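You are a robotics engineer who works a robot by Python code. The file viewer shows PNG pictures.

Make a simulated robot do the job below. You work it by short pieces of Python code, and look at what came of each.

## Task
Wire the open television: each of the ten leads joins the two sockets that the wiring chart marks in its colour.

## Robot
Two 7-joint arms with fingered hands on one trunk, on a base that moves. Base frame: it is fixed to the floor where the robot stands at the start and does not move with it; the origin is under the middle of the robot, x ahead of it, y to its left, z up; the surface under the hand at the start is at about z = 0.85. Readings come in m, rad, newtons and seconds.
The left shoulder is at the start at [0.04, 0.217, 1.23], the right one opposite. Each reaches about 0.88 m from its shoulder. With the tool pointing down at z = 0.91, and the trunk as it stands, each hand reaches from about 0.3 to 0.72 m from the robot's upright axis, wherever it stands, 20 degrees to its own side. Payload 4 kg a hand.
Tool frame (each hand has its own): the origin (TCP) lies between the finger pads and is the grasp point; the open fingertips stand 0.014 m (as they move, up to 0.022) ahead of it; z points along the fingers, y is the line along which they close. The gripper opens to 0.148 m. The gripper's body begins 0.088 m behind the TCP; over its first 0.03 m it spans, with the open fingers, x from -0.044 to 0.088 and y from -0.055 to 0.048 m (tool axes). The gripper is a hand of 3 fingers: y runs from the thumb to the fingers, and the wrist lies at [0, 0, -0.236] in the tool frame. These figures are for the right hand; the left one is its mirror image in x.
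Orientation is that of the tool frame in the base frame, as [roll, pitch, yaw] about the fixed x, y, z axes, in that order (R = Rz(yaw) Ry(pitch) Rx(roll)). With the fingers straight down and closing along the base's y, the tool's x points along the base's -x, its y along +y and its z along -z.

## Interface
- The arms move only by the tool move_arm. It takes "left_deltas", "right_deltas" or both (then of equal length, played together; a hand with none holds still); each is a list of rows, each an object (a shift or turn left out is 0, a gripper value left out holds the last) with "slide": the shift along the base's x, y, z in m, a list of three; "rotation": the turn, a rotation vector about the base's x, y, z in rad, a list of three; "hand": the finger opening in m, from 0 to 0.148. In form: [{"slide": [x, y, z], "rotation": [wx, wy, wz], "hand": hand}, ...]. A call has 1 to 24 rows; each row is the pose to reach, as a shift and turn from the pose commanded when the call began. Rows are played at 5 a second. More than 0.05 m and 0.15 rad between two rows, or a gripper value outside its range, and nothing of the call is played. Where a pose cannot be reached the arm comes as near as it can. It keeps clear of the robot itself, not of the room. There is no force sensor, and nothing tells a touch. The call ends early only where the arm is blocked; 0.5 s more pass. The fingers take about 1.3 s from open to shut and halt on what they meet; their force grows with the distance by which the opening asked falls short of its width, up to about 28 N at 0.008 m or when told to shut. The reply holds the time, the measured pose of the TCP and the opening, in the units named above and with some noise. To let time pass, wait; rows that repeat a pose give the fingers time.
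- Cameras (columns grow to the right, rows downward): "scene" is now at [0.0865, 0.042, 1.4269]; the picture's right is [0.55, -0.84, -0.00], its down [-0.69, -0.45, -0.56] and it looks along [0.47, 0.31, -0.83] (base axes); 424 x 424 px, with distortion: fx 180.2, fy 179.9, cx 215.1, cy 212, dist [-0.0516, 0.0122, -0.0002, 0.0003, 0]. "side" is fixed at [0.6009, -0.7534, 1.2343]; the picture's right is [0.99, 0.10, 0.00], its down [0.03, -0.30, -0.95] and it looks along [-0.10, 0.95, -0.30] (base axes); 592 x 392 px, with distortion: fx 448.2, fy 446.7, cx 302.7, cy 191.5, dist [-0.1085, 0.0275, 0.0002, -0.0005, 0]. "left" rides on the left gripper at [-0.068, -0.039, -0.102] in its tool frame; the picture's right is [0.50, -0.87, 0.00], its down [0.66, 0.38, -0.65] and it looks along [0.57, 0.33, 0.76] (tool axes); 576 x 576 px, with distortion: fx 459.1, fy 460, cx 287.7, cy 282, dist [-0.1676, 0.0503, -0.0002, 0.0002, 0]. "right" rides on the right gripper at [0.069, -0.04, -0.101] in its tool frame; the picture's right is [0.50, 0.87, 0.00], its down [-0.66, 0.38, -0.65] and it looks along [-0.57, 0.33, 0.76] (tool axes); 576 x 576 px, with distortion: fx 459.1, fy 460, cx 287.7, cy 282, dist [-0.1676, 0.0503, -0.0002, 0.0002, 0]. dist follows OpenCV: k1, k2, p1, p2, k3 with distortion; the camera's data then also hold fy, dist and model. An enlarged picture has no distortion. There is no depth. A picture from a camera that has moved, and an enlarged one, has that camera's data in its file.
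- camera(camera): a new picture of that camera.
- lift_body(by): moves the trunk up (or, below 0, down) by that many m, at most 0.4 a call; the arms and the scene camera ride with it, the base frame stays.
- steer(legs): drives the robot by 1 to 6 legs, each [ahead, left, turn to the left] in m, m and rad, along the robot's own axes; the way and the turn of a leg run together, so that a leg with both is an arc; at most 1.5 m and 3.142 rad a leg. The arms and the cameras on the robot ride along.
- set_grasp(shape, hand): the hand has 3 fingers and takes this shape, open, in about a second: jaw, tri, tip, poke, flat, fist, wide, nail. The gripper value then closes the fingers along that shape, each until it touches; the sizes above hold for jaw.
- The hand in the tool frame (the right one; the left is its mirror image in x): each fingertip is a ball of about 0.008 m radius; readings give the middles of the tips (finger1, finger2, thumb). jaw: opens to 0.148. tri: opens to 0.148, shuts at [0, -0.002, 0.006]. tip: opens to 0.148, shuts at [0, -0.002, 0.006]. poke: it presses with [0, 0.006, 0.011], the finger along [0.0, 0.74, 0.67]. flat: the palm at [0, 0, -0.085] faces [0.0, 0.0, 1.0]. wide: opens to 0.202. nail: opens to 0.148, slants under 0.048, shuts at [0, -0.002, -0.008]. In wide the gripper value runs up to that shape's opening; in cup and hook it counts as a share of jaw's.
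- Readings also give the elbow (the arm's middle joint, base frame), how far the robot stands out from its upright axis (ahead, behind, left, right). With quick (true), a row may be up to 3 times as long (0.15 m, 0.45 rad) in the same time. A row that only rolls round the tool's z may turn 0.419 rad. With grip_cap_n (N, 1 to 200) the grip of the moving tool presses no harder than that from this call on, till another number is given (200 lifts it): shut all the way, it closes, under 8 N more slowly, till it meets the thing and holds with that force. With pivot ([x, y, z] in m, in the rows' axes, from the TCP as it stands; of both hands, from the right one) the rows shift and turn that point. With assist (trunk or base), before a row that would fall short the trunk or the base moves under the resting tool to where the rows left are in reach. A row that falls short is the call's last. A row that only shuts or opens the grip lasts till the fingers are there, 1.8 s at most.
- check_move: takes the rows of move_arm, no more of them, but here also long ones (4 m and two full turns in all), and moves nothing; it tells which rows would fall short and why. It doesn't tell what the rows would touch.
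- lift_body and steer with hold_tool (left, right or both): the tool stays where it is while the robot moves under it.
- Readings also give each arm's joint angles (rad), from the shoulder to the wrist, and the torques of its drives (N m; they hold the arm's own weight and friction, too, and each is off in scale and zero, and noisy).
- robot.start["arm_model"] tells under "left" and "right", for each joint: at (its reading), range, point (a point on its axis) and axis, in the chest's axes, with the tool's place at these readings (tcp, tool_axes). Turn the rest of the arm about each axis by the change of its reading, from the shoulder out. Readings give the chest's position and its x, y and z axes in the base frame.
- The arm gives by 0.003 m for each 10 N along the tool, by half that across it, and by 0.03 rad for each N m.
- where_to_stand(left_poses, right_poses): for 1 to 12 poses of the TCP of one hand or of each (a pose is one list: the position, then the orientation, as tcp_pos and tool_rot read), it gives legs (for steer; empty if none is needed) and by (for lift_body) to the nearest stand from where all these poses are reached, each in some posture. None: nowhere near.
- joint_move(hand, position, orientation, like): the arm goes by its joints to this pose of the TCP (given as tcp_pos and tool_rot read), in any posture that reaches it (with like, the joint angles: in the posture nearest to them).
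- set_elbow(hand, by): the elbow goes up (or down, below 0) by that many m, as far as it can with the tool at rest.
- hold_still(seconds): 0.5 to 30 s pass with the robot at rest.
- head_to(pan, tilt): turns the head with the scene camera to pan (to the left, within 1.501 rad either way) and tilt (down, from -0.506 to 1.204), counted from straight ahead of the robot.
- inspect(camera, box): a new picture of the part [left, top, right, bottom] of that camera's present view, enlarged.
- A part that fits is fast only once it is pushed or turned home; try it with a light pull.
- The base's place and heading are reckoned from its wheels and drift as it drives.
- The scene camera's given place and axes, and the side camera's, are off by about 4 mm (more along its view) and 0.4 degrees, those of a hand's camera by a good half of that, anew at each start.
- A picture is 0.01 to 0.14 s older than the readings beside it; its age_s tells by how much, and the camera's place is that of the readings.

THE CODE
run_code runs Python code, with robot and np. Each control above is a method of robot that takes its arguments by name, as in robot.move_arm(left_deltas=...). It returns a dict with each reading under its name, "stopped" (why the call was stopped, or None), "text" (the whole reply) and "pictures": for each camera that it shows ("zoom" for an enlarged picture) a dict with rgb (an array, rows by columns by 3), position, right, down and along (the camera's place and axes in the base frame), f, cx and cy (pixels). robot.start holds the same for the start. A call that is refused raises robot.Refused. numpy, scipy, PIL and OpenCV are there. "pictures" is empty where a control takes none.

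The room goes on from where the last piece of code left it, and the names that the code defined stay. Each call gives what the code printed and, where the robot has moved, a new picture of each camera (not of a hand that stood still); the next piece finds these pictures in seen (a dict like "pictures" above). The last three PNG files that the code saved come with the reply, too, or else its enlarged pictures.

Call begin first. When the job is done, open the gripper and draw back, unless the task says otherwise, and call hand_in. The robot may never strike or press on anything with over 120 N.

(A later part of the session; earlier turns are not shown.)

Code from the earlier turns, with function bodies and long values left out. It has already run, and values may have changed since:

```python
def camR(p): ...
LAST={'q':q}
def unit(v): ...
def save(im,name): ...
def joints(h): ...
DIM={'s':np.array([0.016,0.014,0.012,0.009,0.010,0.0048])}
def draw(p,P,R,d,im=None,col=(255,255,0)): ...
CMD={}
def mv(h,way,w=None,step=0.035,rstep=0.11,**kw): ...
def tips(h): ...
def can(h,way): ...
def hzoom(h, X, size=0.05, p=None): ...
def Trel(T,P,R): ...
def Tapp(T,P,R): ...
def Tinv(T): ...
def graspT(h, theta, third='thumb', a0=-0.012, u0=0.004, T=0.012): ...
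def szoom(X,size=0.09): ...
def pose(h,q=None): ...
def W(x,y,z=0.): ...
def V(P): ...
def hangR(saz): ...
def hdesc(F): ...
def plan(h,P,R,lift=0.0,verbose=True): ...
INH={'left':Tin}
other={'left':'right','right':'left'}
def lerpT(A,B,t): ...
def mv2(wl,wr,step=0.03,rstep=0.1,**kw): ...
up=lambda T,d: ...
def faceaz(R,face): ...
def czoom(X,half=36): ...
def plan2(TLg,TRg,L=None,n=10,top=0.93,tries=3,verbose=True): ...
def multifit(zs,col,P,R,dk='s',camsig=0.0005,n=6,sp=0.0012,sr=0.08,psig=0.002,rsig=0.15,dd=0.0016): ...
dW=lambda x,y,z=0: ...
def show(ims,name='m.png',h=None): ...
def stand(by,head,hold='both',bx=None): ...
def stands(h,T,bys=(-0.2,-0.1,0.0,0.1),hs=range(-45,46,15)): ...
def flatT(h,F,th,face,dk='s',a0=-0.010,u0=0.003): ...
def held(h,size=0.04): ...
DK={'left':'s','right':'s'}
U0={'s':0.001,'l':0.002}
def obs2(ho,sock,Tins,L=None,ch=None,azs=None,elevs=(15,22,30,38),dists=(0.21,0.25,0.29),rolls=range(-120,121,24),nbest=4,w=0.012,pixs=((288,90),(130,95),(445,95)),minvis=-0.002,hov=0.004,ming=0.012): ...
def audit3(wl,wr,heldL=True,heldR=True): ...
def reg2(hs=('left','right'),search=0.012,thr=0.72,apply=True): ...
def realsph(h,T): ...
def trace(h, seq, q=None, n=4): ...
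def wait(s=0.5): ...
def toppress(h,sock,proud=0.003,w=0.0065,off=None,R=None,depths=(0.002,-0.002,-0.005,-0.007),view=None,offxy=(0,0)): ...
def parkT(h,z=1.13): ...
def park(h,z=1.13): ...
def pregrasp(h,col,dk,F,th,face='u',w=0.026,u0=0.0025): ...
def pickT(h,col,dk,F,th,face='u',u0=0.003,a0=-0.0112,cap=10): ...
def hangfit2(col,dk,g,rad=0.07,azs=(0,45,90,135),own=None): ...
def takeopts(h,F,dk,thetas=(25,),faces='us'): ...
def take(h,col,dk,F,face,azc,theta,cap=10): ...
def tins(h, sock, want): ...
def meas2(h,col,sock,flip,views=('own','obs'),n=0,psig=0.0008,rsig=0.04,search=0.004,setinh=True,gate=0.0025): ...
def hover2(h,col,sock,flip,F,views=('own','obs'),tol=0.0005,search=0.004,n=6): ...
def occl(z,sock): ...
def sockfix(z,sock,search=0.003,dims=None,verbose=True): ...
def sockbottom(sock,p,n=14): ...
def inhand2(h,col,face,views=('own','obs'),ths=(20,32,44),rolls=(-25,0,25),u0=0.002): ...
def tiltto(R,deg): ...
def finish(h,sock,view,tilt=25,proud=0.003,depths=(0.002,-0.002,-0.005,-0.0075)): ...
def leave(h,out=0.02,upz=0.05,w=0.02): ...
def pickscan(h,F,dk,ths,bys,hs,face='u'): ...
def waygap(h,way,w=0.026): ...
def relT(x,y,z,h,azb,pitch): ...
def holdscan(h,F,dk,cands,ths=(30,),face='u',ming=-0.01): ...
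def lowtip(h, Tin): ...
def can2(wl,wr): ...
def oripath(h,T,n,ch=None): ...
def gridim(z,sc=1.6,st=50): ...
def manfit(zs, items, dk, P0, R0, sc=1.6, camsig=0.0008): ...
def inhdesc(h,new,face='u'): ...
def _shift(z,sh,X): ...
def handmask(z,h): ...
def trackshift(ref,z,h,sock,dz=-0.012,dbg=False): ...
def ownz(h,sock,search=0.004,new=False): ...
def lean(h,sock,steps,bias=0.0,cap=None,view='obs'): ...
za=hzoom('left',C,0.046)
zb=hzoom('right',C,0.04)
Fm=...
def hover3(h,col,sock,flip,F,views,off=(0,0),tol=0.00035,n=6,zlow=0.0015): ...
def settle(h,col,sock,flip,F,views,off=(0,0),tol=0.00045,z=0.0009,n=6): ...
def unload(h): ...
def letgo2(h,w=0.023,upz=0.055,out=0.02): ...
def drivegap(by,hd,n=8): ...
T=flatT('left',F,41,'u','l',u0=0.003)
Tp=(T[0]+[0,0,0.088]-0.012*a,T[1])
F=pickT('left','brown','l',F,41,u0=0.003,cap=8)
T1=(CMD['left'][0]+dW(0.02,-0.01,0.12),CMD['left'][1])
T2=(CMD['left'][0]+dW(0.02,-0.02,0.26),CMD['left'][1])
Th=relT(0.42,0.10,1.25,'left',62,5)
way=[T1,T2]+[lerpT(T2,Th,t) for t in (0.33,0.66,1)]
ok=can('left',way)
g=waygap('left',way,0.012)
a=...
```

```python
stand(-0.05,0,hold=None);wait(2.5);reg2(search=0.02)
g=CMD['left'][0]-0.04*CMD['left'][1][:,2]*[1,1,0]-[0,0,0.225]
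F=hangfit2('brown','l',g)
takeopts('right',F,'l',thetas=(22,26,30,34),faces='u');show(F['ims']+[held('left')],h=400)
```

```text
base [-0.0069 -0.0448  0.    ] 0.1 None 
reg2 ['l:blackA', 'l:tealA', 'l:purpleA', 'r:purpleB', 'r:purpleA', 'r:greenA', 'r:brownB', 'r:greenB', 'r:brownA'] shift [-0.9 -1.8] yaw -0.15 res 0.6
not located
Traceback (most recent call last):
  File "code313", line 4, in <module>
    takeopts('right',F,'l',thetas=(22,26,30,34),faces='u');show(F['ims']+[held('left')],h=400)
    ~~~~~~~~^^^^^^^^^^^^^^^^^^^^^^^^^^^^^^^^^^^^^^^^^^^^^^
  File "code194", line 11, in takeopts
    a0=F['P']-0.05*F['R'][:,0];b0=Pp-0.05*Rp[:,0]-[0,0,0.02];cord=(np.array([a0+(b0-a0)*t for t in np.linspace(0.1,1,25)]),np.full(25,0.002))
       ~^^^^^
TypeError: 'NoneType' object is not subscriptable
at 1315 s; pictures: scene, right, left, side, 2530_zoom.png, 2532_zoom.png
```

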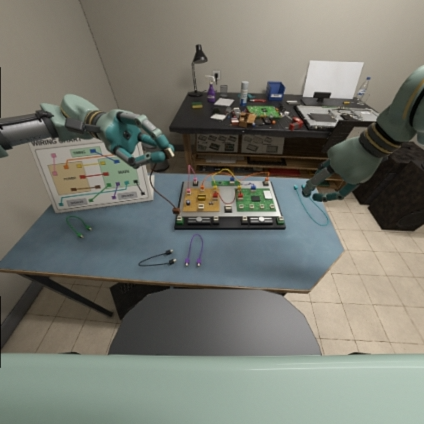

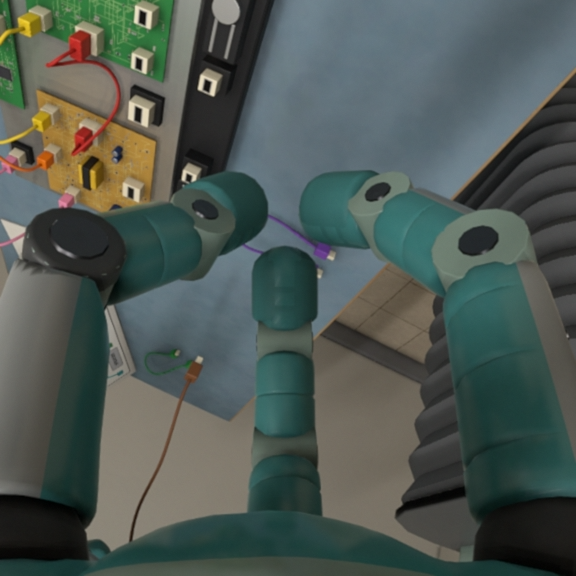

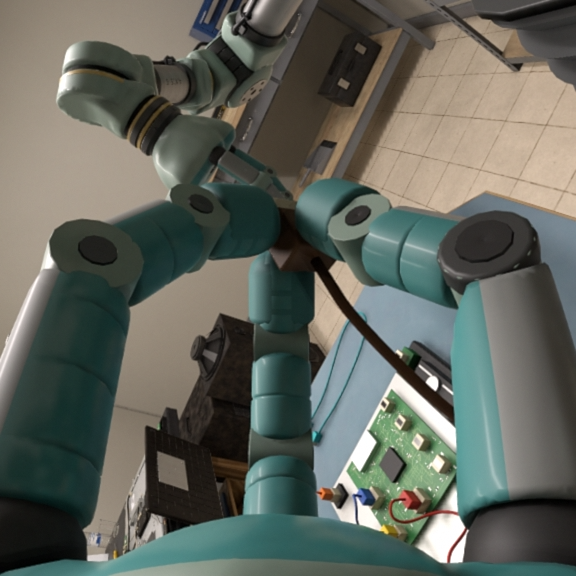

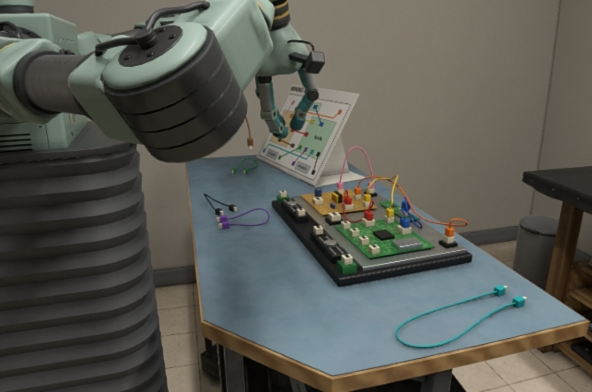

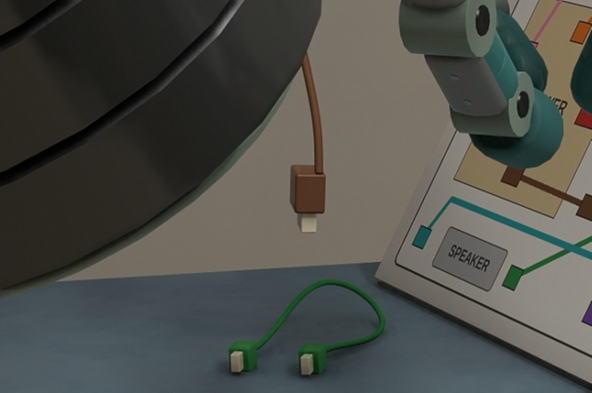

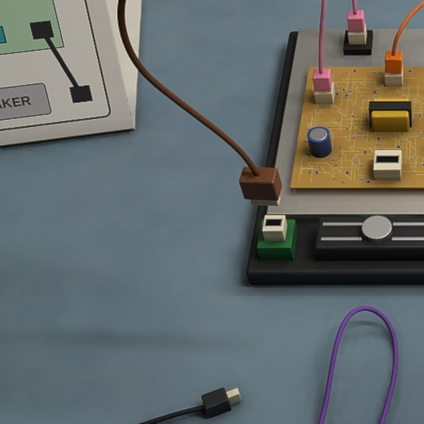

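```python
def tri(zs,uvs):
    A=np.zeros((3,3));b=np.zeros(3)
    for z,uv in zip(zs,uvs):
        d=unit(camR(z)@np.array([(uv[0]-z['cx'])/z['f'],(uv[1]-z['cy'])/z['f'],1]));M=np.eye(3)-np.outer(d,d);A+=M;b+=M@z['position']
    return np.linalg.solve(A,b)
def hangfit3(col,dk,C,azs=(0,45,90,135),own=None):
    zs=[szoom(C,0.03),czoom(C,36)]+([hzoom(own,C,0.05)] if own else [])
    c=[multifit(zs,col,C-[0,0,0.007],hangR(a_),dk,n=2,psig=0.004,rsig=0.2,camsig=0.002,sr=0.12) for a_ in azs]
    F=max(c,key=lambda f:f['inl']);print([f['inl'] for f in c],hdesc(F),'u az %.0f s az %.0f'%(faceaz(F['R'],'u')%360,faceaz(F['R'],'s')%360))
    F['ims']=[draw(z,F['P']+o,F['R'],DIM[dk]) for z,o in zip(zs,F['off'])];return F
wait(3)
C=tri([szoom(g,0.15),czoom(g,40)],[(308,190),(260,183)]);print(V(C))
F=hangfit3('brown','l',C,own='right')
takeopts('right',F,'l',thetas=(22,26,30,34),faces='u');show(F['ims']+[held('left')],h=400)
```

```text
[0.4352 0.0641 1.0359]
[59, 50, 47, 34] P(tv) [0.4371 0.0658 1.0251] saz -1.3 a [ 0.026 -0.186 -0.982] inl 59/117 med 0.146 u az 88 s az 359
u 22 az 268 cost 0.34 margin 0.50 gap -0.029 cord 0.008
u 26 az 268 cost 0.30 margin 0.54 gap -0.019 cord 0.016
u 30 az 268 cost 0.29 margin 0.58 gap -0.006 cord 0.024
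u 34 az 268 cost 0.27 margin 0.62 gap 0.012 cord 0.032
at 1318 s; pictures: scene, side, m.png
```

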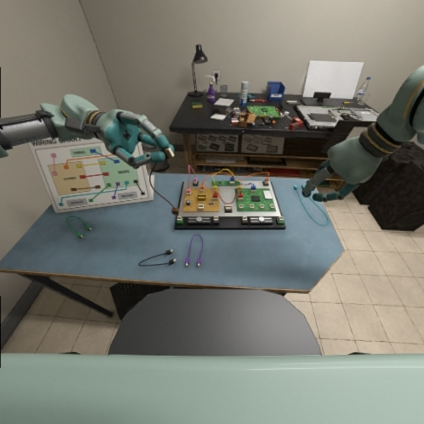

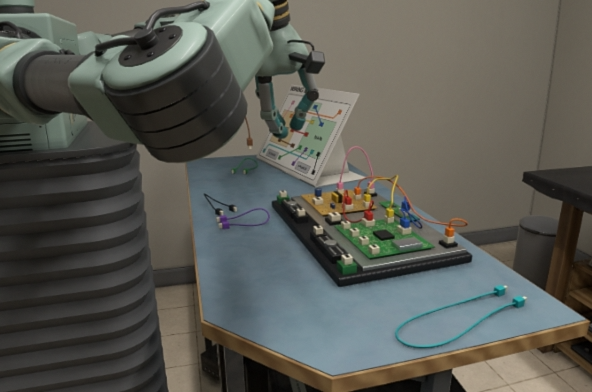

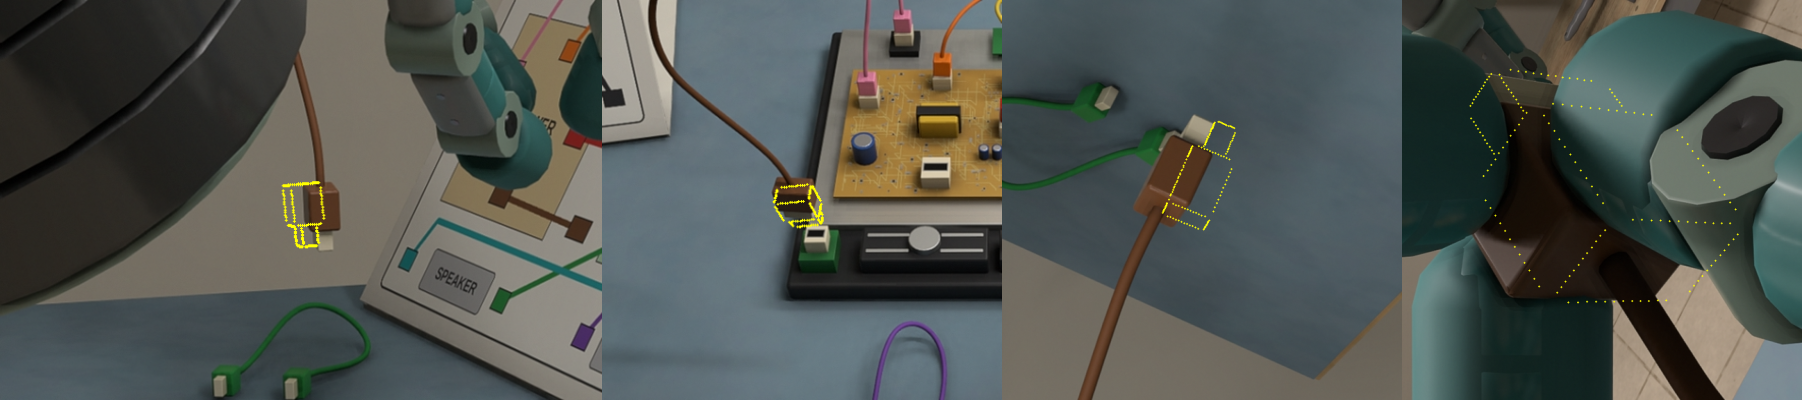

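```python
F=hangfit3('brown','l',C+dW(0.005,0,0),azs=(0,20,160),own='right');show(F['ims'],h=400)
holdscan('right',F,'l',[(x,y,1.25,a) for x in (0.42,0.50) for y in (-0.05,-0.15,-0.25) for a in (62,80,100)],ths=(24,28),ming=0.004)
```

```text
[67, 164, 149] P(tv) [0.4435 0.0688 1.0248] saz -4.9 a [ 0.018  0.018 -1.   ] inl 164/307 med 0.132 u az 85 s az 355
holder az0 62.26479795046268
(0.42, -0.05, 1.25, 62) th 24 az 265 cost 0.15 marg 0.57 hm 0.69 gap 0.022 cord 0.023
(0.42, -0.05, 1.25, 62) th 28 az 265 cost 0.15 marg 0.55 hm 0.69 gap 0.036 cord 0.030
(0.42, -0.05, 1.25, 80) th 24 az 283 cost 0.17 marg 0.63 hm 0.62 gap 0.029 cord 0.023
(0.42, -0.05, 1.25, 80) th 28 az 283 cost 0.17 marg 0.65 hm 0.62 gap 0.043 cord 0.030
(0.42, -0.05, 1.25, 100) th 24 az 303 cost 0.23 marg 0.46 hm 0.30 gap 0.029 cord 0.023
(0.42, -0.05, 1.25, 100) th 28 az 303 cost 0.24 marg 0.45 hm 0.30 gap 0.043 cord 0.030
(0.42, -0.15, 1.25, 62) th 24 az 265 cost 0.08 marg 0.51 hm 0.72 gap 0.024 cord 0.023
(0.42, -0.15, 1.25, 62) th 28 az 265 cost 0.09 marg 0.50 hm 0.72 gap 0.042 cord 0.030
(0.42, -0.15, 1.25, 80) th 24 az 283 cost 0.10 marg 0.51 hm 0.66 gap 0.029 cord 0.023
(0.42, -0.15, 1.25, 80) th 28 az 283 cost 0.11 marg 0.51 hm 0.66 gap 0.043 cord 0.030
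(0.42, -0.15, 1.25, 100) th 24 az 303 cost 0.25 marg 0.34 hm 0.34 gap 0.029 cord 0.023
(0.42, -0.15, 1.25, 100) th 28 az 303 cost 0.30 marg 0.32 hm 0.34 gap 0.043 cord 0.030
(0.42, -0.25, 1.25, 62) th 24 az 265 cost 0.07 marg 0.55 hm 0.56 gap 0.029 cord 0.023
(0.42, -0.25, 1.25, 62) th 28 az 265 cost 0.08 marg 0.55 hm 0.56 gap 0.043 cord 0.030
(0.42, -0.25, 1.25, 80) th 24 az 283 cost 0.12 marg 0.39 hm 0.68 gap 0.029 cord 0.023
(0.42, -0.25, 1.25, 80) th 28 az 283 cost 0.15 marg 0.37 hm 0.68 gap 0.043 cord 0.030
(0.42, -0.25, 1.25, 100) th 24 az 303 cost 0.59 marg 0.21 hm 0.48 gap 0.029 cord 0.023
(0.42, -0.25, 1.25, 100) th 28 az 303 cost 0.71 marg 0.19 hm 0.48 gap 0.043 cord 0.030
(0.5, -0.05, 1.25, 62) th 24 az 265 cost 0.23 marg 0.77 hm 0.70 gap 0.029 cord 0.023
(0.5, -0.05, 1.25, 62) th 28 az 265 cost 0.23 marg 0.79 hm 0.70 gap 0.043 cord 0.030
(0.5, -0.05, 1.25, 80) th 24 az 283 cost 0.31 marg 0.64 hm 0.67 gap 0.029 cord 0.023
(0.5, -0.05, 1.25, 80) th 28 az 283 cost 0.30 marg 0.64 hm 0.67 gap 0.043 cord 0.030
(0.5, -0.05, 1.25, 100) th 24 az 303 cost 0.43 marg 0.48 hm 0.61 gap 0.029 cord 0.023
(0.5, -0.05, 1.25, 100) th 28 az 303 cost 0.44 marg 0.45 hm 0.61 gap 0.043 cord 0.030
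(0.5, -0.15, 1.25, 62) th 24 az 265 cost 0.16 marg 0.68 hm 0.64 gap 0.029 cord 0.023
(0.5, -0.15, 1.25, 62) th 28 az 265 cost 0.16 marg 0.69 hm 0.64 gap 0.043 cord 0.030
(0.5, -0.15, 1.25, 80) th 24 az 283 cost 0.22 marg 0.52 hm 0.71 gap 0.029 cord 0.023
(0.5, -0.15, 1.25, 80) th 28 az 283 cost 0.22 marg 0.51 hm 0.71 gap 0.043 cord 0.030
(0.5, -0.15, 1.25, 100) th 24 az 303 cost 0.39 marg 0.35 hm 0.61 gap 0.029 cord 0.023
(0.5, -0.15, 1.25, 100) th 28 az 303 cost 0.47 marg 0.32 hm 0.61 gap 0.043 cord 0.030
(0.5, -0.25, 1.25, 62) th 24 az 265 cost 0.14 marg 0.57 hm 0.38 gap 0.029 cord 0.023
(0.5, -0.25, 1.25, 62) th 28 az 265 cost 0.15 marg 0.57 hm 0.38 gap 0.043 cord 0.030
(0.5, -0.25, 1.25, 80) th 24 az 283 cost 0.21 marg 0.41 hm 0.60 gap 0.029 cord 0.023
(0.5, -0.25, 1.25, 80) th 28 az 283 cost 0.24 marg 0.39 hm 0.60 gap 0.043 cord 0.030
(0.5, -0.25, 1.25, 100) th 24 az 303 cost 0.67 marg 0.23 hm 0.59 gap 0.029 cord 0.023
(0.5, -0.25, 1.25, 100) th 28 az 303 cost 0.86 marg 0.19 hm 0.59 gap 0.043 cord 0.030
at 1318 s; pictures: m.png
```

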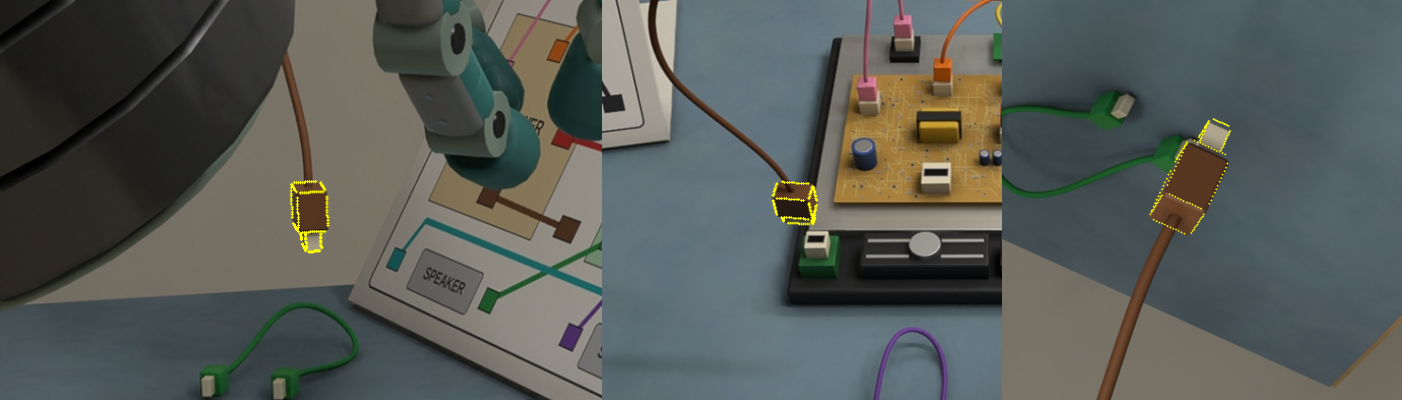

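```python
Th=(W(0.46,-0.07,1.25),CMD['left'][1]);d=Th[0]-CMD['left'][0]
print(can('left',[Th]),waygap('left',[Th],0.012))
mv('left',[Th],step=0.012);wait(5)
F=hangfit3('brown','l',F['P']+d+[0,0,0.007],azs=(0,20,160),own='right');show(F['ims'],h=400)
U0['l']=0.003
takeopts('right',F,'l',thetas=(18,22,26),faces='u')
```

```text
chart 0.216 table 0.337 other 0.181 [ 1.83  0.5  -1.87  1.37 -0.21  1.46  2.11]
(True, 'every row is in reach') [0.2157 0.3369 0.1815]
left at [0.4453 0.1309 1.2476] err mm [-1.9  2.5 -2.4] deg [ 0.   0.  -0.1] w 0.0129
[87, 110, 130] P(tv) [ 0.4874 -0.0493  1.0257] saz -178.3 a [-0.003  0.017 -1.   ] inl 130/272 med 0.162 u az 272 s az 182
u 18 az 272 cost 0.19 margin 0.66 gap 0.003 cord 0.015
u 18 az 92 cost 0.91 margin 0.37 gap -0.063 cord 0.006
u 22 az 272 cost 0.18 margin 0.68 gap 0.016 cord 0.023
u 22 az 92 cost 1.11 margin 0.33 gap -0.059 cord 0.013
u 26 az 272 cost 0.18 margin 0.70 gap 0.030 cord 0.030
u 26 az 92 cost 1.39 margin 0.28 gap -0.049 cord 0.015
at 1327 s; pictures: scene, left, side, m.png
```

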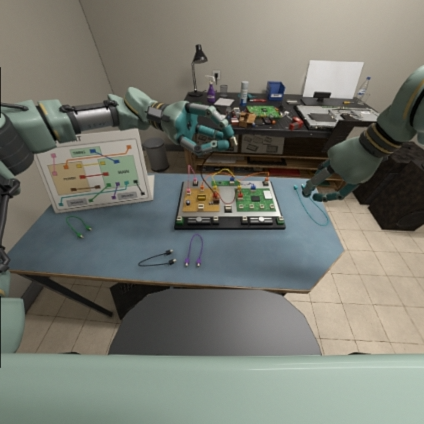

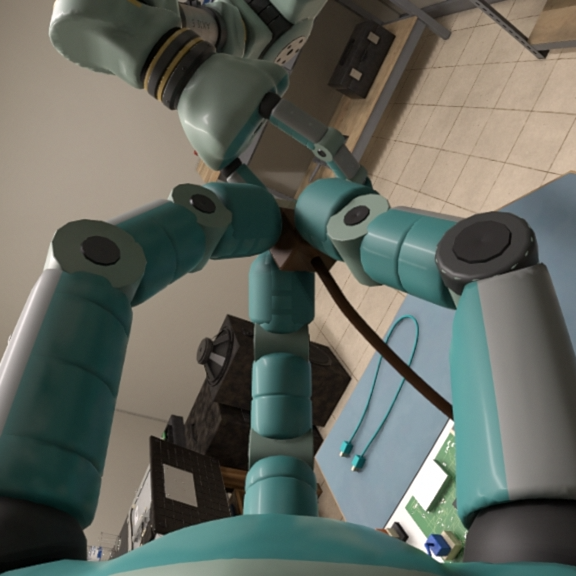

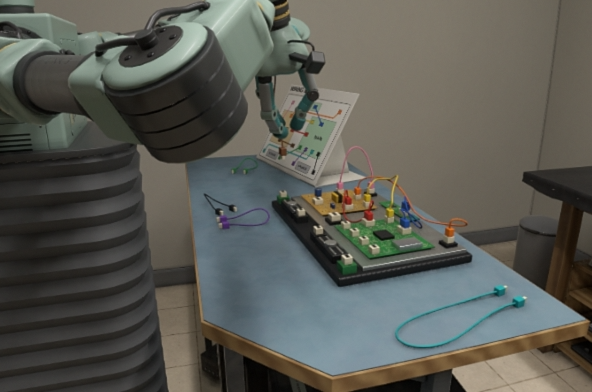

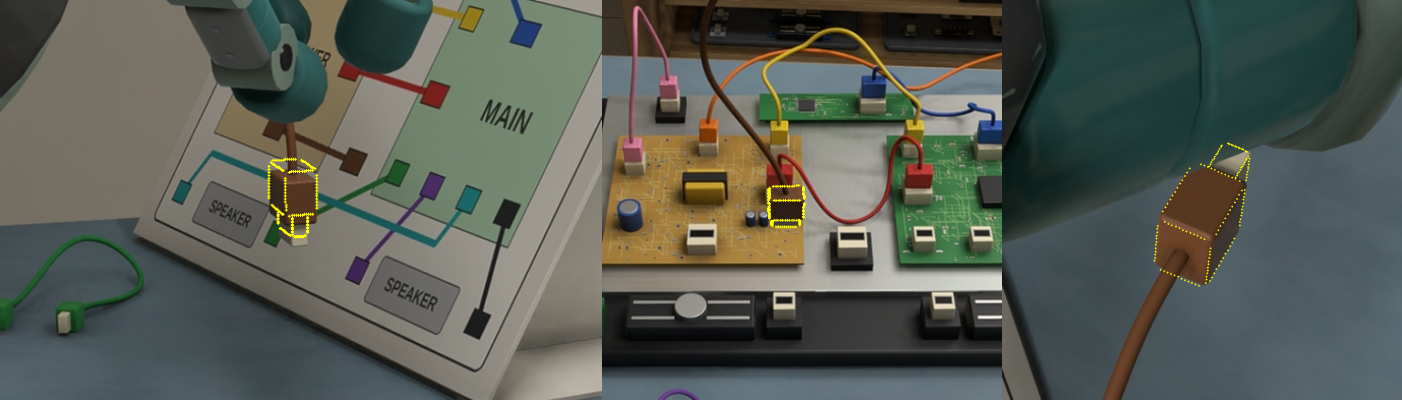

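```python
F2=take('right','brown','l',F,'u',272,23,cap=8);print(joints('right'))
```

```text
face u az 272 tool z [-0.01  0.41 -0.91] hand gap 0.020 tv 0.159
[67, 67] P(tv) [ 0.4887 -0.0499  1.0235] saz -179.2 a [ 0.004  0.016 -1.   ] inl 67/74 med 0.025
P(tv) [ 0.4887 -0.0499  1.0235] saz -179.2 a [ 0.004  0.017 -1.   ] inl 69/74 med 0.029 d [  0.6   9.7 -19. ] rv [ 0.2 -0.5 -0.8]
P(tv) [ 0.4877 -0.0502  1.0231] saz -179.4 a [-0.002  0.018 -1.   ] inl 80/83 med 0.052 d [-0.7 -0.2  0.4] rv [-0.2  0.5  0. ]
P(tv) [ 0.4875 -0.0508  1.0223] saz -179.4 a [-0.002  0.016 -1.   ] inl 79/83 med 0.051 d [-0.   0.4 -0.1] rv [-0.   0.1 -0. ]
True
[  6.4   5.5   3.9 -12.4   7.5   6.2  -0.1 -12.6   6.2] 0.0091
[ 1.171  0.333 -0.826  1.751  2.227 -2.276 -1.62 ]
at 1340 s; pictures: scene, right, side, m.png
```

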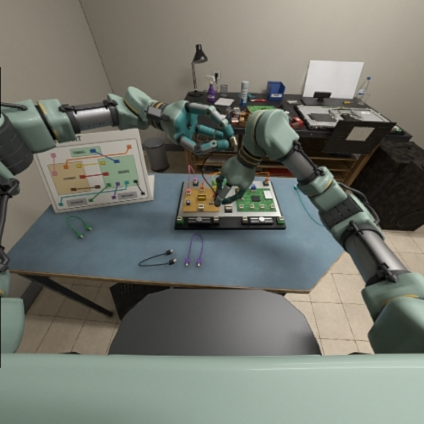

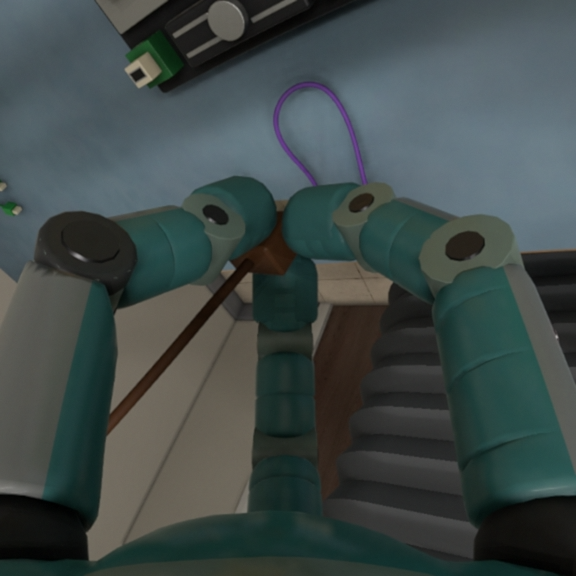

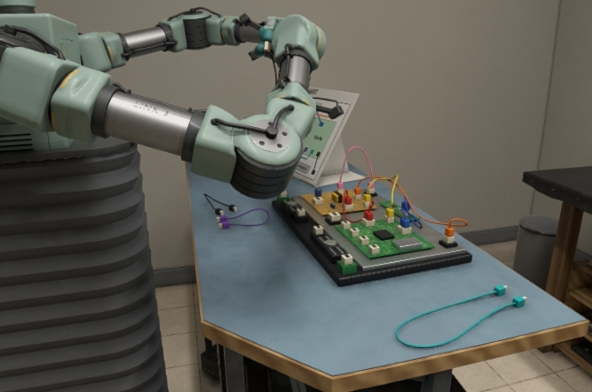

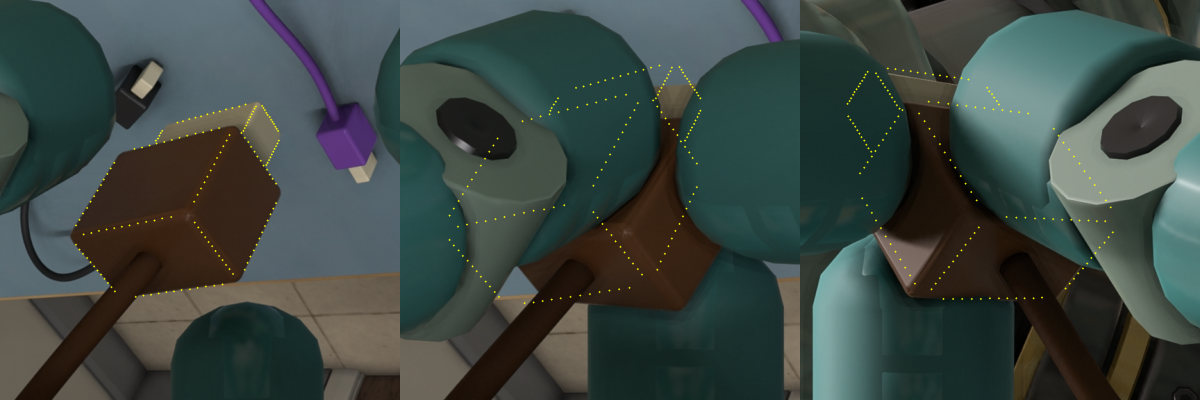

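```python
INH['right']=Tinv(graspT('right',27,'f1',-0.0108,0.002,0.0118))
TiR,flR=tins('right','brownB',270);stands('right',TiR,bys=(-0.1,-0.05,0.0),hs=(-15,0,15))
TiL,flL=tins('left','brownA',90);stands('left',TiL,bys=(-0.1,-0.05,0.0),hs=(-15,0,15))
print(joints('left').round(2))
O=obs2('left','brownB',TiR,L=0.235,azs=(120,135,150,165),dists=(0.21,0.24),elevs=(16,21),nbest=8)
```

```text
right brownB flip 0 z [-0.    0.45 -0.89] cords {'red': 0.016} plugs 0.036
  by -0.1 -15(0.23,0.63) 0(0.63,1.15) 15(0.84,1.49)
  by -0.05 -15(0.32,0.75) 0(0.65,1.22) 15(0.79,1.53)
  by 0.0 -15(0.35,0.81) 0(0.62,1.26) 15(0.72,1.55)
left brownA flip 1 z [-0.   -0.53 -0.85] cords {} plugs 0.055
  by -0.1 -15(1.04,1.47) 0(0.96,1.17) 15(0.48,0.68)
  by -0.05 -15(1.01,1.51) 0(0.88,1.20) 15(0.42,0.73)
  by 0.0 -15(1.00,1.51) 0(0.79,1.20) 15(0.33,0.73)
[ 1.83  0.52 -1.85  1.41 -0.22  1.43  2.13]
253 candidates
sc -0.97 az 120 el 21 D 0.21 roll -48 vis 13.0 gap 0.057 cord 0.040 need 0.195 (288, 90) [ 0.58  -0.021  0.956] [ 1.5  0.6 -1.9  1.5 -0.6  0.5  1.7]
sc -0.82 az 120 el 21 D 0.21 roll -72 vis 13.0 gap 0.056 cord 0.059 need 0.171 (445, 95) [ 0.573 -0.028  0.979] [ 1.3  0.6 -1.7  1.3 -0.4  0.8  1.3]
sc -0.82 az 120 el 21 D 0.21 roll -96 vis 13.0 gap 0.067 cord 0.043 need 0.184 (445, 95) [ 0.588 -0.014  0.966] [ 1.1  0.6 -1.6  1.2 -0.1  0.9  1.4]
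sc -0.81 az 120 el 21 D 0.21 roll -48 vis 13.0 gap 0.042 cord 0.073 need 0.162 (445, 95) [ 0.554 -0.042  0.984] [ 1.4  0.6 -1.7  1.4 -0.6  0.8  1.2]
sc -0.79 az 120 el 21 D 0.21 roll 0 vis 13.0 gap 0.038 cord 0.058 need 0.169 (288, 90) [ 0.555 -0.042  0.97 ] [ 1.2  0.6 -1.3  1.8 -2.3  0.9  2. ]
sc -0.68 az 120 el 21 D 0.21 roll 24 vis 13.0 gap 0.044 cord 0.098 need 0.166 (445, 95) [ 0.5   -0.056  0.947] [ 1.7  0.5 -2.1  1.9 -2.2  0.4  2.1]
sc -0.66 az 120 el 16 D 0.21 roll 0 vis 13.6 gap 0.043 cord 0.059 need 0.171 (288, 90) [ 0.552 -0.036  0.964] [ 1.1  0.7 -1.3  1.9 -2.3  0.8  2. ]
sc -0.62 az 120 el 21 D 0.24 roll 0 vis 13.0 gap 0.062 cord 0.082 need 0.195 (288, 90) [ 0.541 -0.018  0.98 ] [ 1.2  0.7 -1.3  1.9 -2.2  0.9  2. ]
at 1340 s; pictures: none, as the robot has not moved
```

```python
O2=obs2('left','brownB',TiR,L=0.235,azs=(132,145,160),dists=(0.21,0.23),elevs=(18,24),rolls=range(-132,49,12),nbest=6)
O=O2 or O
W2=plan2(up(O[0],0.03),up(TiR,0.045),0.235)
if W2: audit3(*W2); print([V(t[0]).round(2).tolist() for t in W2[0]]);print([V(t[0]).round(2).tolist() for t in W2[1]])
```

```text
317 candidates
sc -0.73 az 132 el 24 D 0.21 roll -24 vis 11.5 gap 0.040 cord 0.055 need 0.178 (288, 90) [ 0.558 -0.04   0.97 ] [ 1.1  0.6 -1.2  1.9 -2.3  1.   2.5]
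sc -0.72 az 132 el 24 D 0.21 roll -36 vis 11.5 gap 0.044 cord 0.051 need 0.185 (288, 90) [ 0.563 -0.033  0.965] [ 1.1  0.6 -1.2  1.8 -2.2  1.   2.6]
sc -0.68 az 132 el 24 D 0.21 roll -12 vis 11.5 gap 0.036 cord 0.059 need 0.172 (288, 90) [ 0.552 -0.046  0.972] [ 1.2  0.6 -1.3  1.9 -2.5  1.1  2.5]
sc -0.65 az 132 el 18 D 0.21 roll -36 vis 12.5 gap 0.049 cord 0.053 need 0.188 (288, 90) [ 0.558 -0.028  0.958] [ 1.   0.6 -1.1  1.8 -2.2  0.8  2.6]
sc -0.65 az 132 el 18 D 0.21 roll -24 vis 12.5 gap 0.045 cord 0.056 need 0.181 (288, 90) [ 0.553 -0.034  0.962] [ 1.   0.6 -1.2  1.9 -2.4  0.9  2.5]
sc -0.63 az 132 el 24 D 0.21 roll -48 vis 11.5 gap 0.049 cord 0.048 need 0.193 (288, 90) [ 0.566 -0.027  0.96 ] [ 1.   0.6 -1.1  1.7 -2.1  0.9  2.6]
plan2 cost 0.11 hh 0.035 cord 0.208 tv 0.018 True
full gap 0.028 (start 0.028) min|j6| 0.08 cords 0.040 chart 0.229 [ 2.   0.4 -2.5  1.9 -0.3 -0.2  1.8] [ 1.   0.2 -0.5  1.3  1.9 -2.3 -2.2]
[[0.49, -0.05, 1.24], [0.51, -0.03, 1.23], [0.53, -0.02, 1.21], [0.54, -0.02, 1.17], [0.55, -0.03, 1.14], [0.55, -0.04, 1.09], [0.55, -0.04, 1.06], [0.55, -0.05, 1.03], [0.55, -0.05, 1.01], [0.56, -0.04, 1.0]]
[[0.5, -0.07, 1.06], [0.51, -0.08, 1.07], [0.52, -0.09, 1.07], [0.54, -0.1, 1.06], [0.55, -0.11, 1.05], [0.57, -0.11, 1.03], [0.58, -0.12, 1.0], [0.58, -0.12, 0.98], [0.59, -0.11, 0.97], [0.59, -0.11, 0.95]]
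at 1340 s; pictures: scene, side
```

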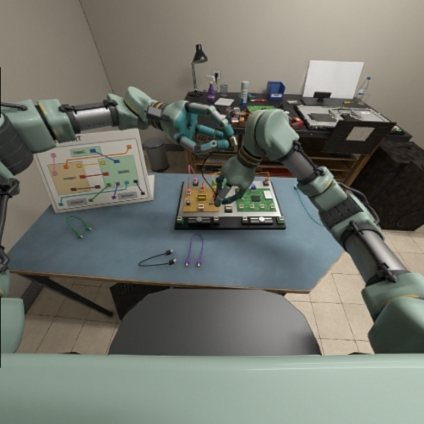

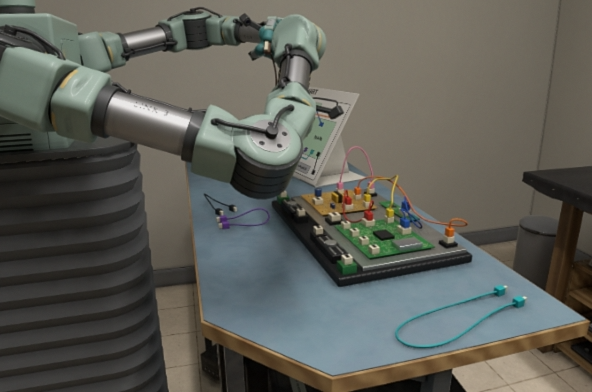

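```python
trace('left',[(CMD['left'],-0.05,12)]);trace('right',[(CMD['right'],-0.05,12)])
stand(-0.05,12,hold='both')
O=obs2('left','brownB',TiR,L=0.235,azs=(122,132),dists=(0.21,0.23),elevs=(18,24),rolls=range(-132,49,12),nbest=6)
W2=plan2(up(O[0],0.03),up(TiR,0.045),0.235)
if W2: audit3(*W2)
```

```text
True [ 1.79  0.35 -1.83  1.25 -0.26  1.55  2.08]
   True [ 1.77  0.2  -1.81  1.09 -0.31  1.68  2.04]
   True [ 1.14  0.45 -0.8   1.83  2.24 -2.26 -1.57]
   True [ 1.11  0.58 -0.77  1.92  2.25 -2.23 -1.52]
base [-0.005  -0.0441  0.    ] 12.3 None {'left': array([-0.6,  1.2, -0.5]), 'right': array([-1.9,  0.1, -0.2])}
221 candidates
sc -0.97 az 122 el 24 D 0.21 roll -48 vis 12.4 gap 0.053 cord 0.041 need 0.194 (288, 90) [ 0.579 -0.024  0.96 ] [ 1.5  0.3 -1.9  1.3 -0.7  0.6  1.7]
sc -0.94 az 122 el 24 D 0.21 roll -36 vis 12.4 gap 0.048 cord 0.044 need 0.186 (288, 90) [ 0.575 -0.03   0.965] [ 1.6  0.3 -2.   1.4 -0.8  0.5  1.7]
sc -0.92 az 122 el 24 D 0.21 roll -24 vis 12.4 gap 0.044 cord 0.048 need 0.179 (288, 90) [ 0.569 -0.036  0.97 ] [ 1.7  0.3 -2.   1.5 -0.9  0.4  1.8]
sc -0.88 az 122 el 18 D 0.21 roll -36 vis 13.2 gap 0.054 cord 0.045 need 0.189 (288, 90) [ 0.571 -0.024  0.958] [ 1.5  0.3 -1.9  1.4 -0.7  0.4  1.6]
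sc -0.86 az 122 el 18 D 0.21 roll -48 vis 13.2 gap 0.058 cord 0.042 need 0.197 (288, 90) [ 0.576 -0.019  0.952] [ 1.4  0.3 -1.8  1.3 -0.6  0.5  1.6]
sc -0.75 az 132 el 24 D 0.21 roll -24 vis 11.5 gap 0.040 cord 0.055 need 0.178 (288, 90) [ 0.558 -0.04   0.97 ] [ 1.2  0.3 -1.3  1.6 -2.2  1.   2.4]
plan2 cost 0.05 hh 0.037 cord 0.212 tv 0.013 True
full gap 0.022 (start 0.022) min|j6| 0.59 cords 0.040 chart 0.185 [ 1.6  0.3 -1.9  1.3 -0.7  0.6  1.7] [ 0.9  0.5 -0.5  1.5  2.  -2.3 -2. ]
at 1342 s; pictures: scene, side
```

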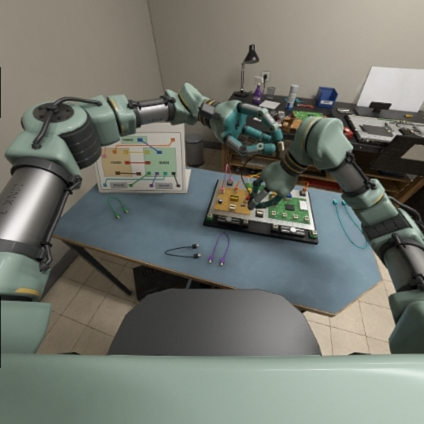

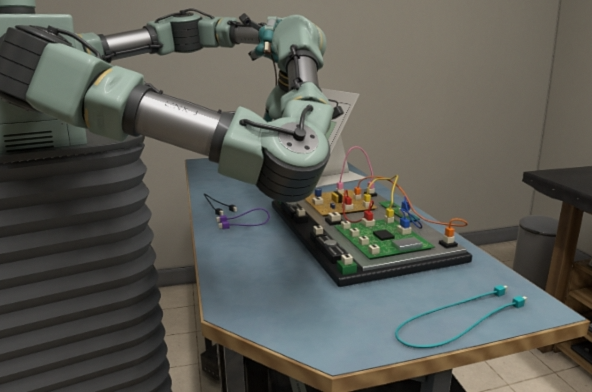

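```python
mv2(*W2);wait(0.6);reg2()
TiR,flR=tins('right','brownB',270)
mv2([O[0]],[up(TiR,0.025)],step=0.012);wait(0.6)
def marks(h,sa=0.046,sb=0.04):
    global za,zb
    C=Tapp(pose(h),*INH[h]);C=C[0]-0.005*C[1][:,0]
    za=hzoom(h,C,sa);zb=hzoom(other[h],C,sb)
    save(gridim(za),'a.png');save(gridim(zb),'b.png');print(tips(h).ravel()*1000,LAST['q'][h+'_width'])
marks('right')
Fi=inhand2('right','brown','u',ths=(18,26,34),rolls=(-8,0,8));show(Fi['ims'],h=500)
```

```text
left at [0.5375 0.2195 0.9885] err mm [ 1.  -0.6 -1.2] deg [-0.  -0.3 -0.1] w 0.0134
right at [0.5809 0.1421 0.9522] err mm [-0.4 -1.8 -2. ] deg [-0.1  0.5  0.1] w 0.0077
reg2 ['l:blackA', 'l:tealA', 'l:purpleA', 'l:greenA', 'l:brownB', 'r:purpleB', 'r:greenA', 'r:brownB', 'r:brownA'] shift [-0.3 -1.3] yaw -0.55 res 1.8
right brownB flip 0 z [-0.    0.45 -0.89] cords {'red': 0.016} plugs 0.036
left at [0.5365 0.2209 0.9582] err mm [ 0.   0.8 -1.5] deg [-0.1 -0.2 -0.1] w 0.0134
right at [0.5818 0.1443 0.9345] err mm [0.6 0.4 0.3] deg [-0.3 -0.1  0. ] w 0.0077
[  6.7   4.8   5.7 -11.7   7.4   5.9   0.  -11.4   6.1] 0.0077
[94, 93, 92, 75, 73, 62] vs nominal30: dP(a,u,s) [-1.4  3.3 -0.7] dR [ 2.6 -1.5  1. ] theta 31
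at 1350 s; pictures: scene, right, left, side, a.png, b.png, m.png
```

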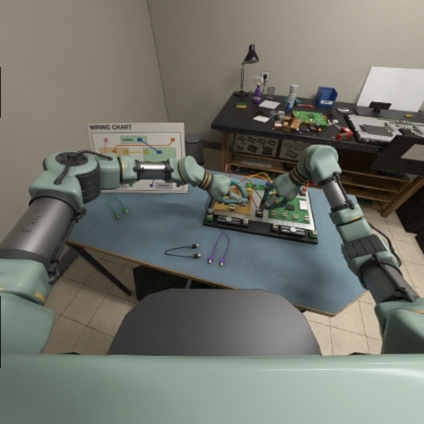

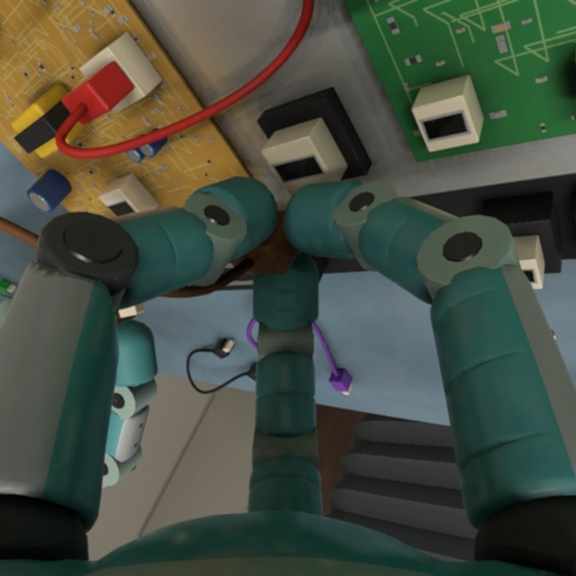

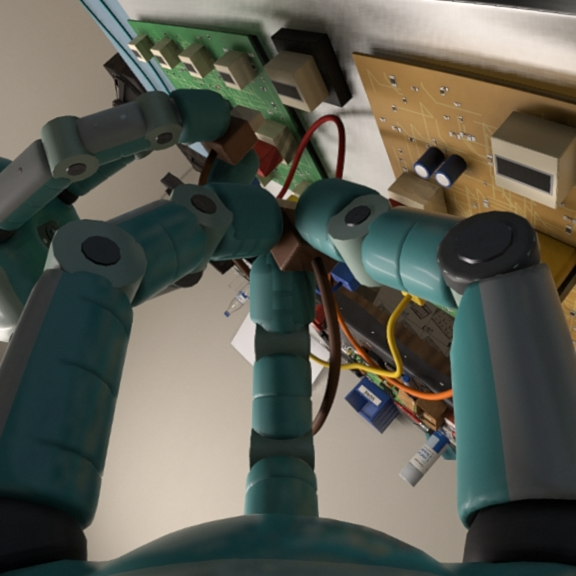

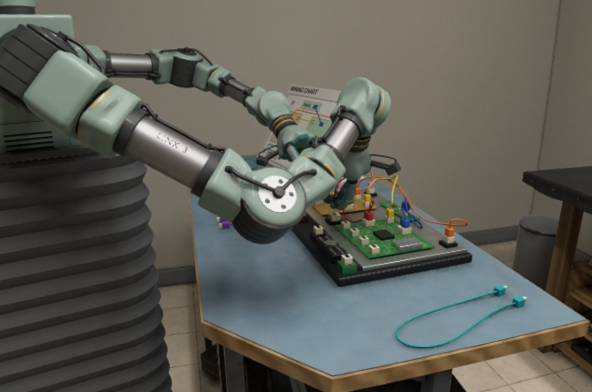

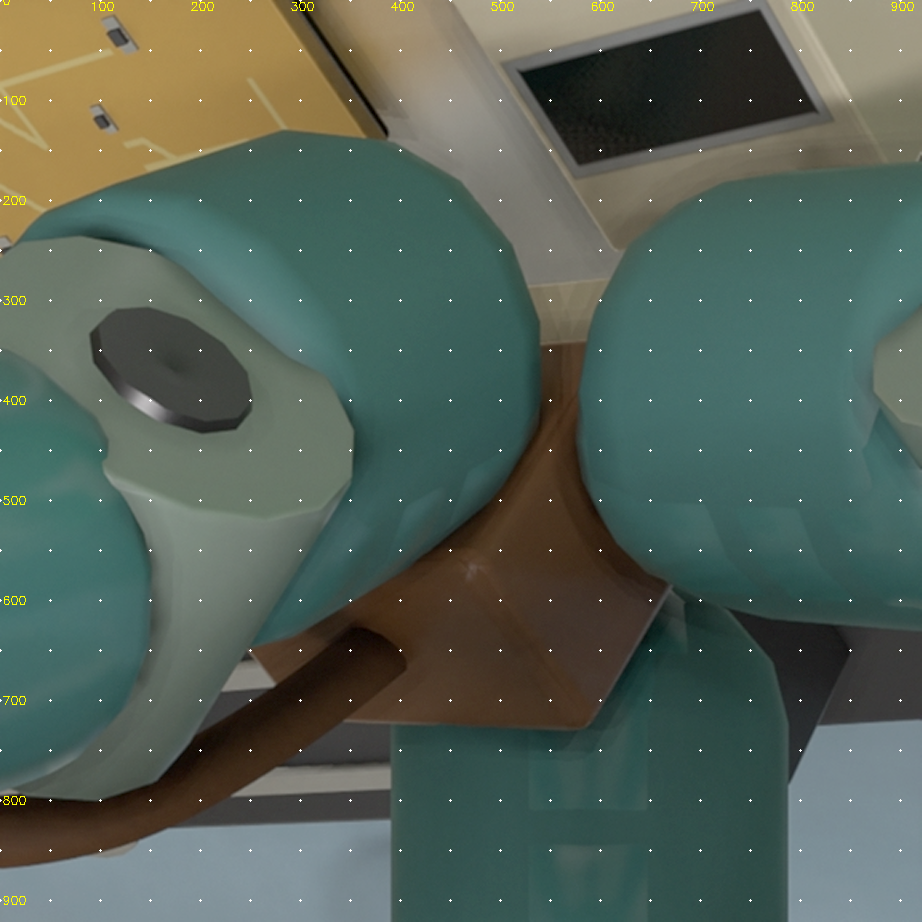

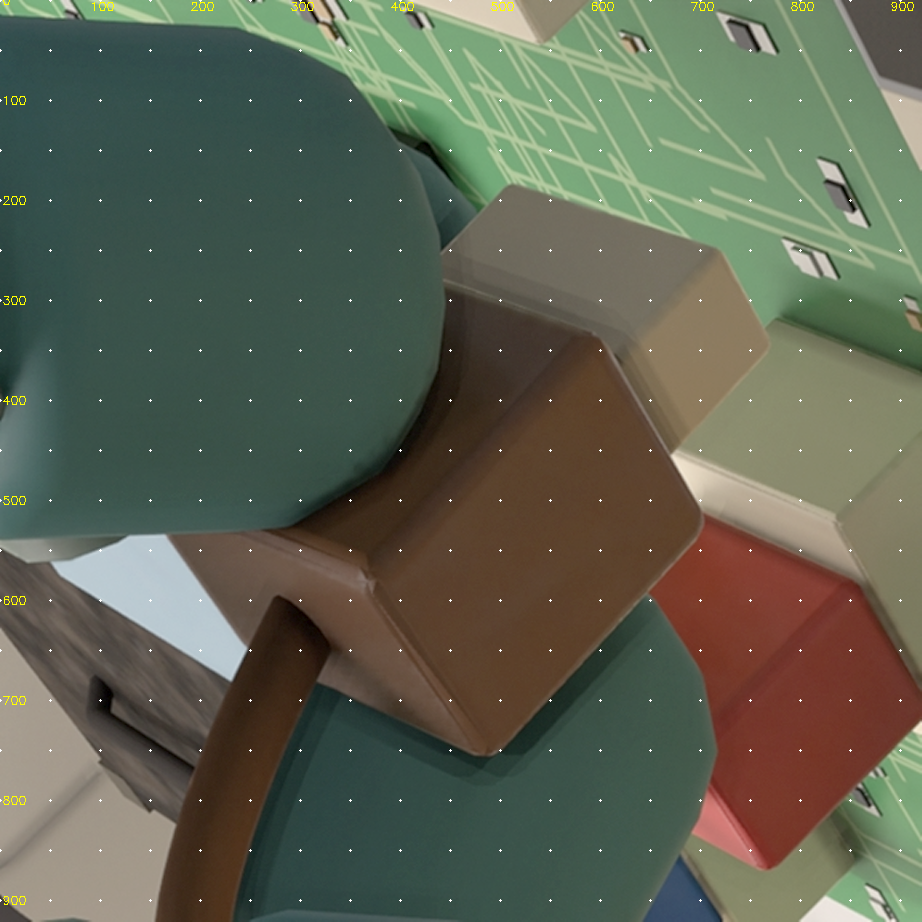

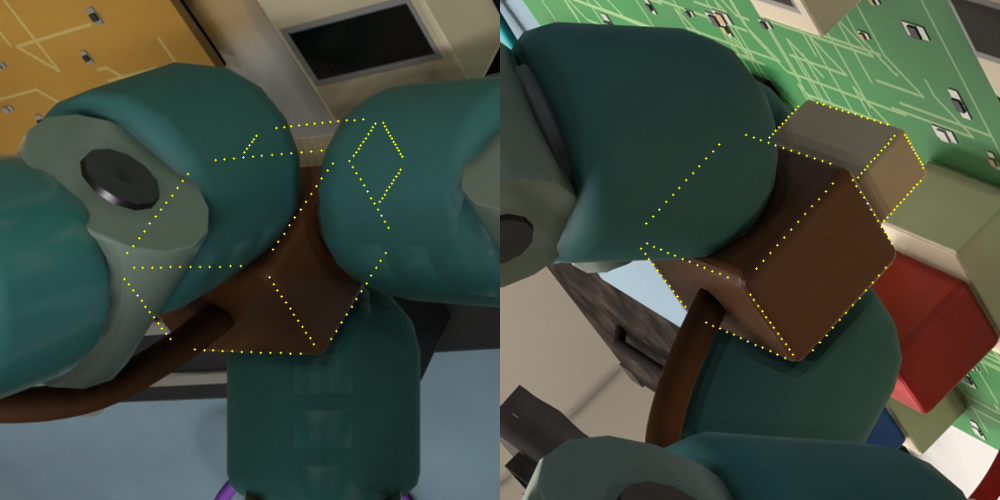

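```python
def usefit(h,items):
    global Fm
    P0,R0=Tapp(za['tool'],*INH[h]);Fm=manfit([za,zb],items,DK[h],P0,R0)
    new=Trel(za['tool'],Fm['P']+Fm['offp'][0],Fm['R']);inhdesc(h,new);print(lowtip(h,new).tolist());INH[h]=new
usefit('right',[[('b-+-',(470,568)),('b-++',(588,729)),('b*++',(668,590)),('b-*+',(350,721)),('b-*+',(450,725)),('b--*',(250,647)),('b--*',(274,683)),('b+*-',(542,344)),('b+*-',(585,342)),('t+*-',(528,285)),('t+*-',(600,279))],
 [('t+++',(510,183)),('t+-+',(720,250)),('t+--',(771,345)),('b+-+',(598,335)),('b+--',(706,522)),('b--+',(367,580)),('b---',(490,757)),('b-+*',(168,537)),('b-+*',(246,648)),('b+*+',(447,281))]])
TiR,flR=tins('right','brownB',270);T=up(TiR,0.018)
if can('right',[T,up(TiR,-0.004)])[0]:
    mv('right',[T],step=0.008,rstep=0.05);wait(0.6)
    F=meas2('right','brown','brownB',flR,new=True,gate=0.004,psig=0.001,rsig=0.02);show(Fm['ims'][:1]+F['ims'],h=640)
```

```text
res mm [[-0.0, -0.0], [-0.2, 0.2], [-0.1], [-0.0], [-0.1], [-0.0], [0.2], [0.1], [0.1], [-0.0], [0.0], [-0.1, -0.1], [-0.0, -0.1], [0.1, 0.2], [-0.0, -0.1], [0.0, 0.1], [-0.0, -0.0], [-0.1, 0.1], [-0.0], [-0.1], [0.0]] off [[-1.7, 0.7, -1.3], [1.2, -0.4, -0.2]]
vs nominal30: dP(a,u,s) [-1.3  2.4  0.9] dR [ 3.  -0.2  0.9] theta 31
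[[-1.4, 14.7, -0.9], [-8.7, 2.6, 11.3], [-8.2, 2.0, -10.9]]
right brownB flip 0 z [-0.02  0.51 -0.86] cords {'red': 0.014} plugs 0.033
right at [0.5815 0.1465 0.9259] err mm [-0.5  0.8  0.7] deg [-0. -0. -0.] w 0.0077
tip-slot [-2.8  1.5 10.4] rot [0.5 0.9 0.1] inl 84/106 cam [[-0.4, -1.7], [0.0, 0.9]] vs hand [-0.7  1.8 -1.3] [0.5 0.9 0.3]
at 1352 s; pictures: scene, right, side, m.png
```

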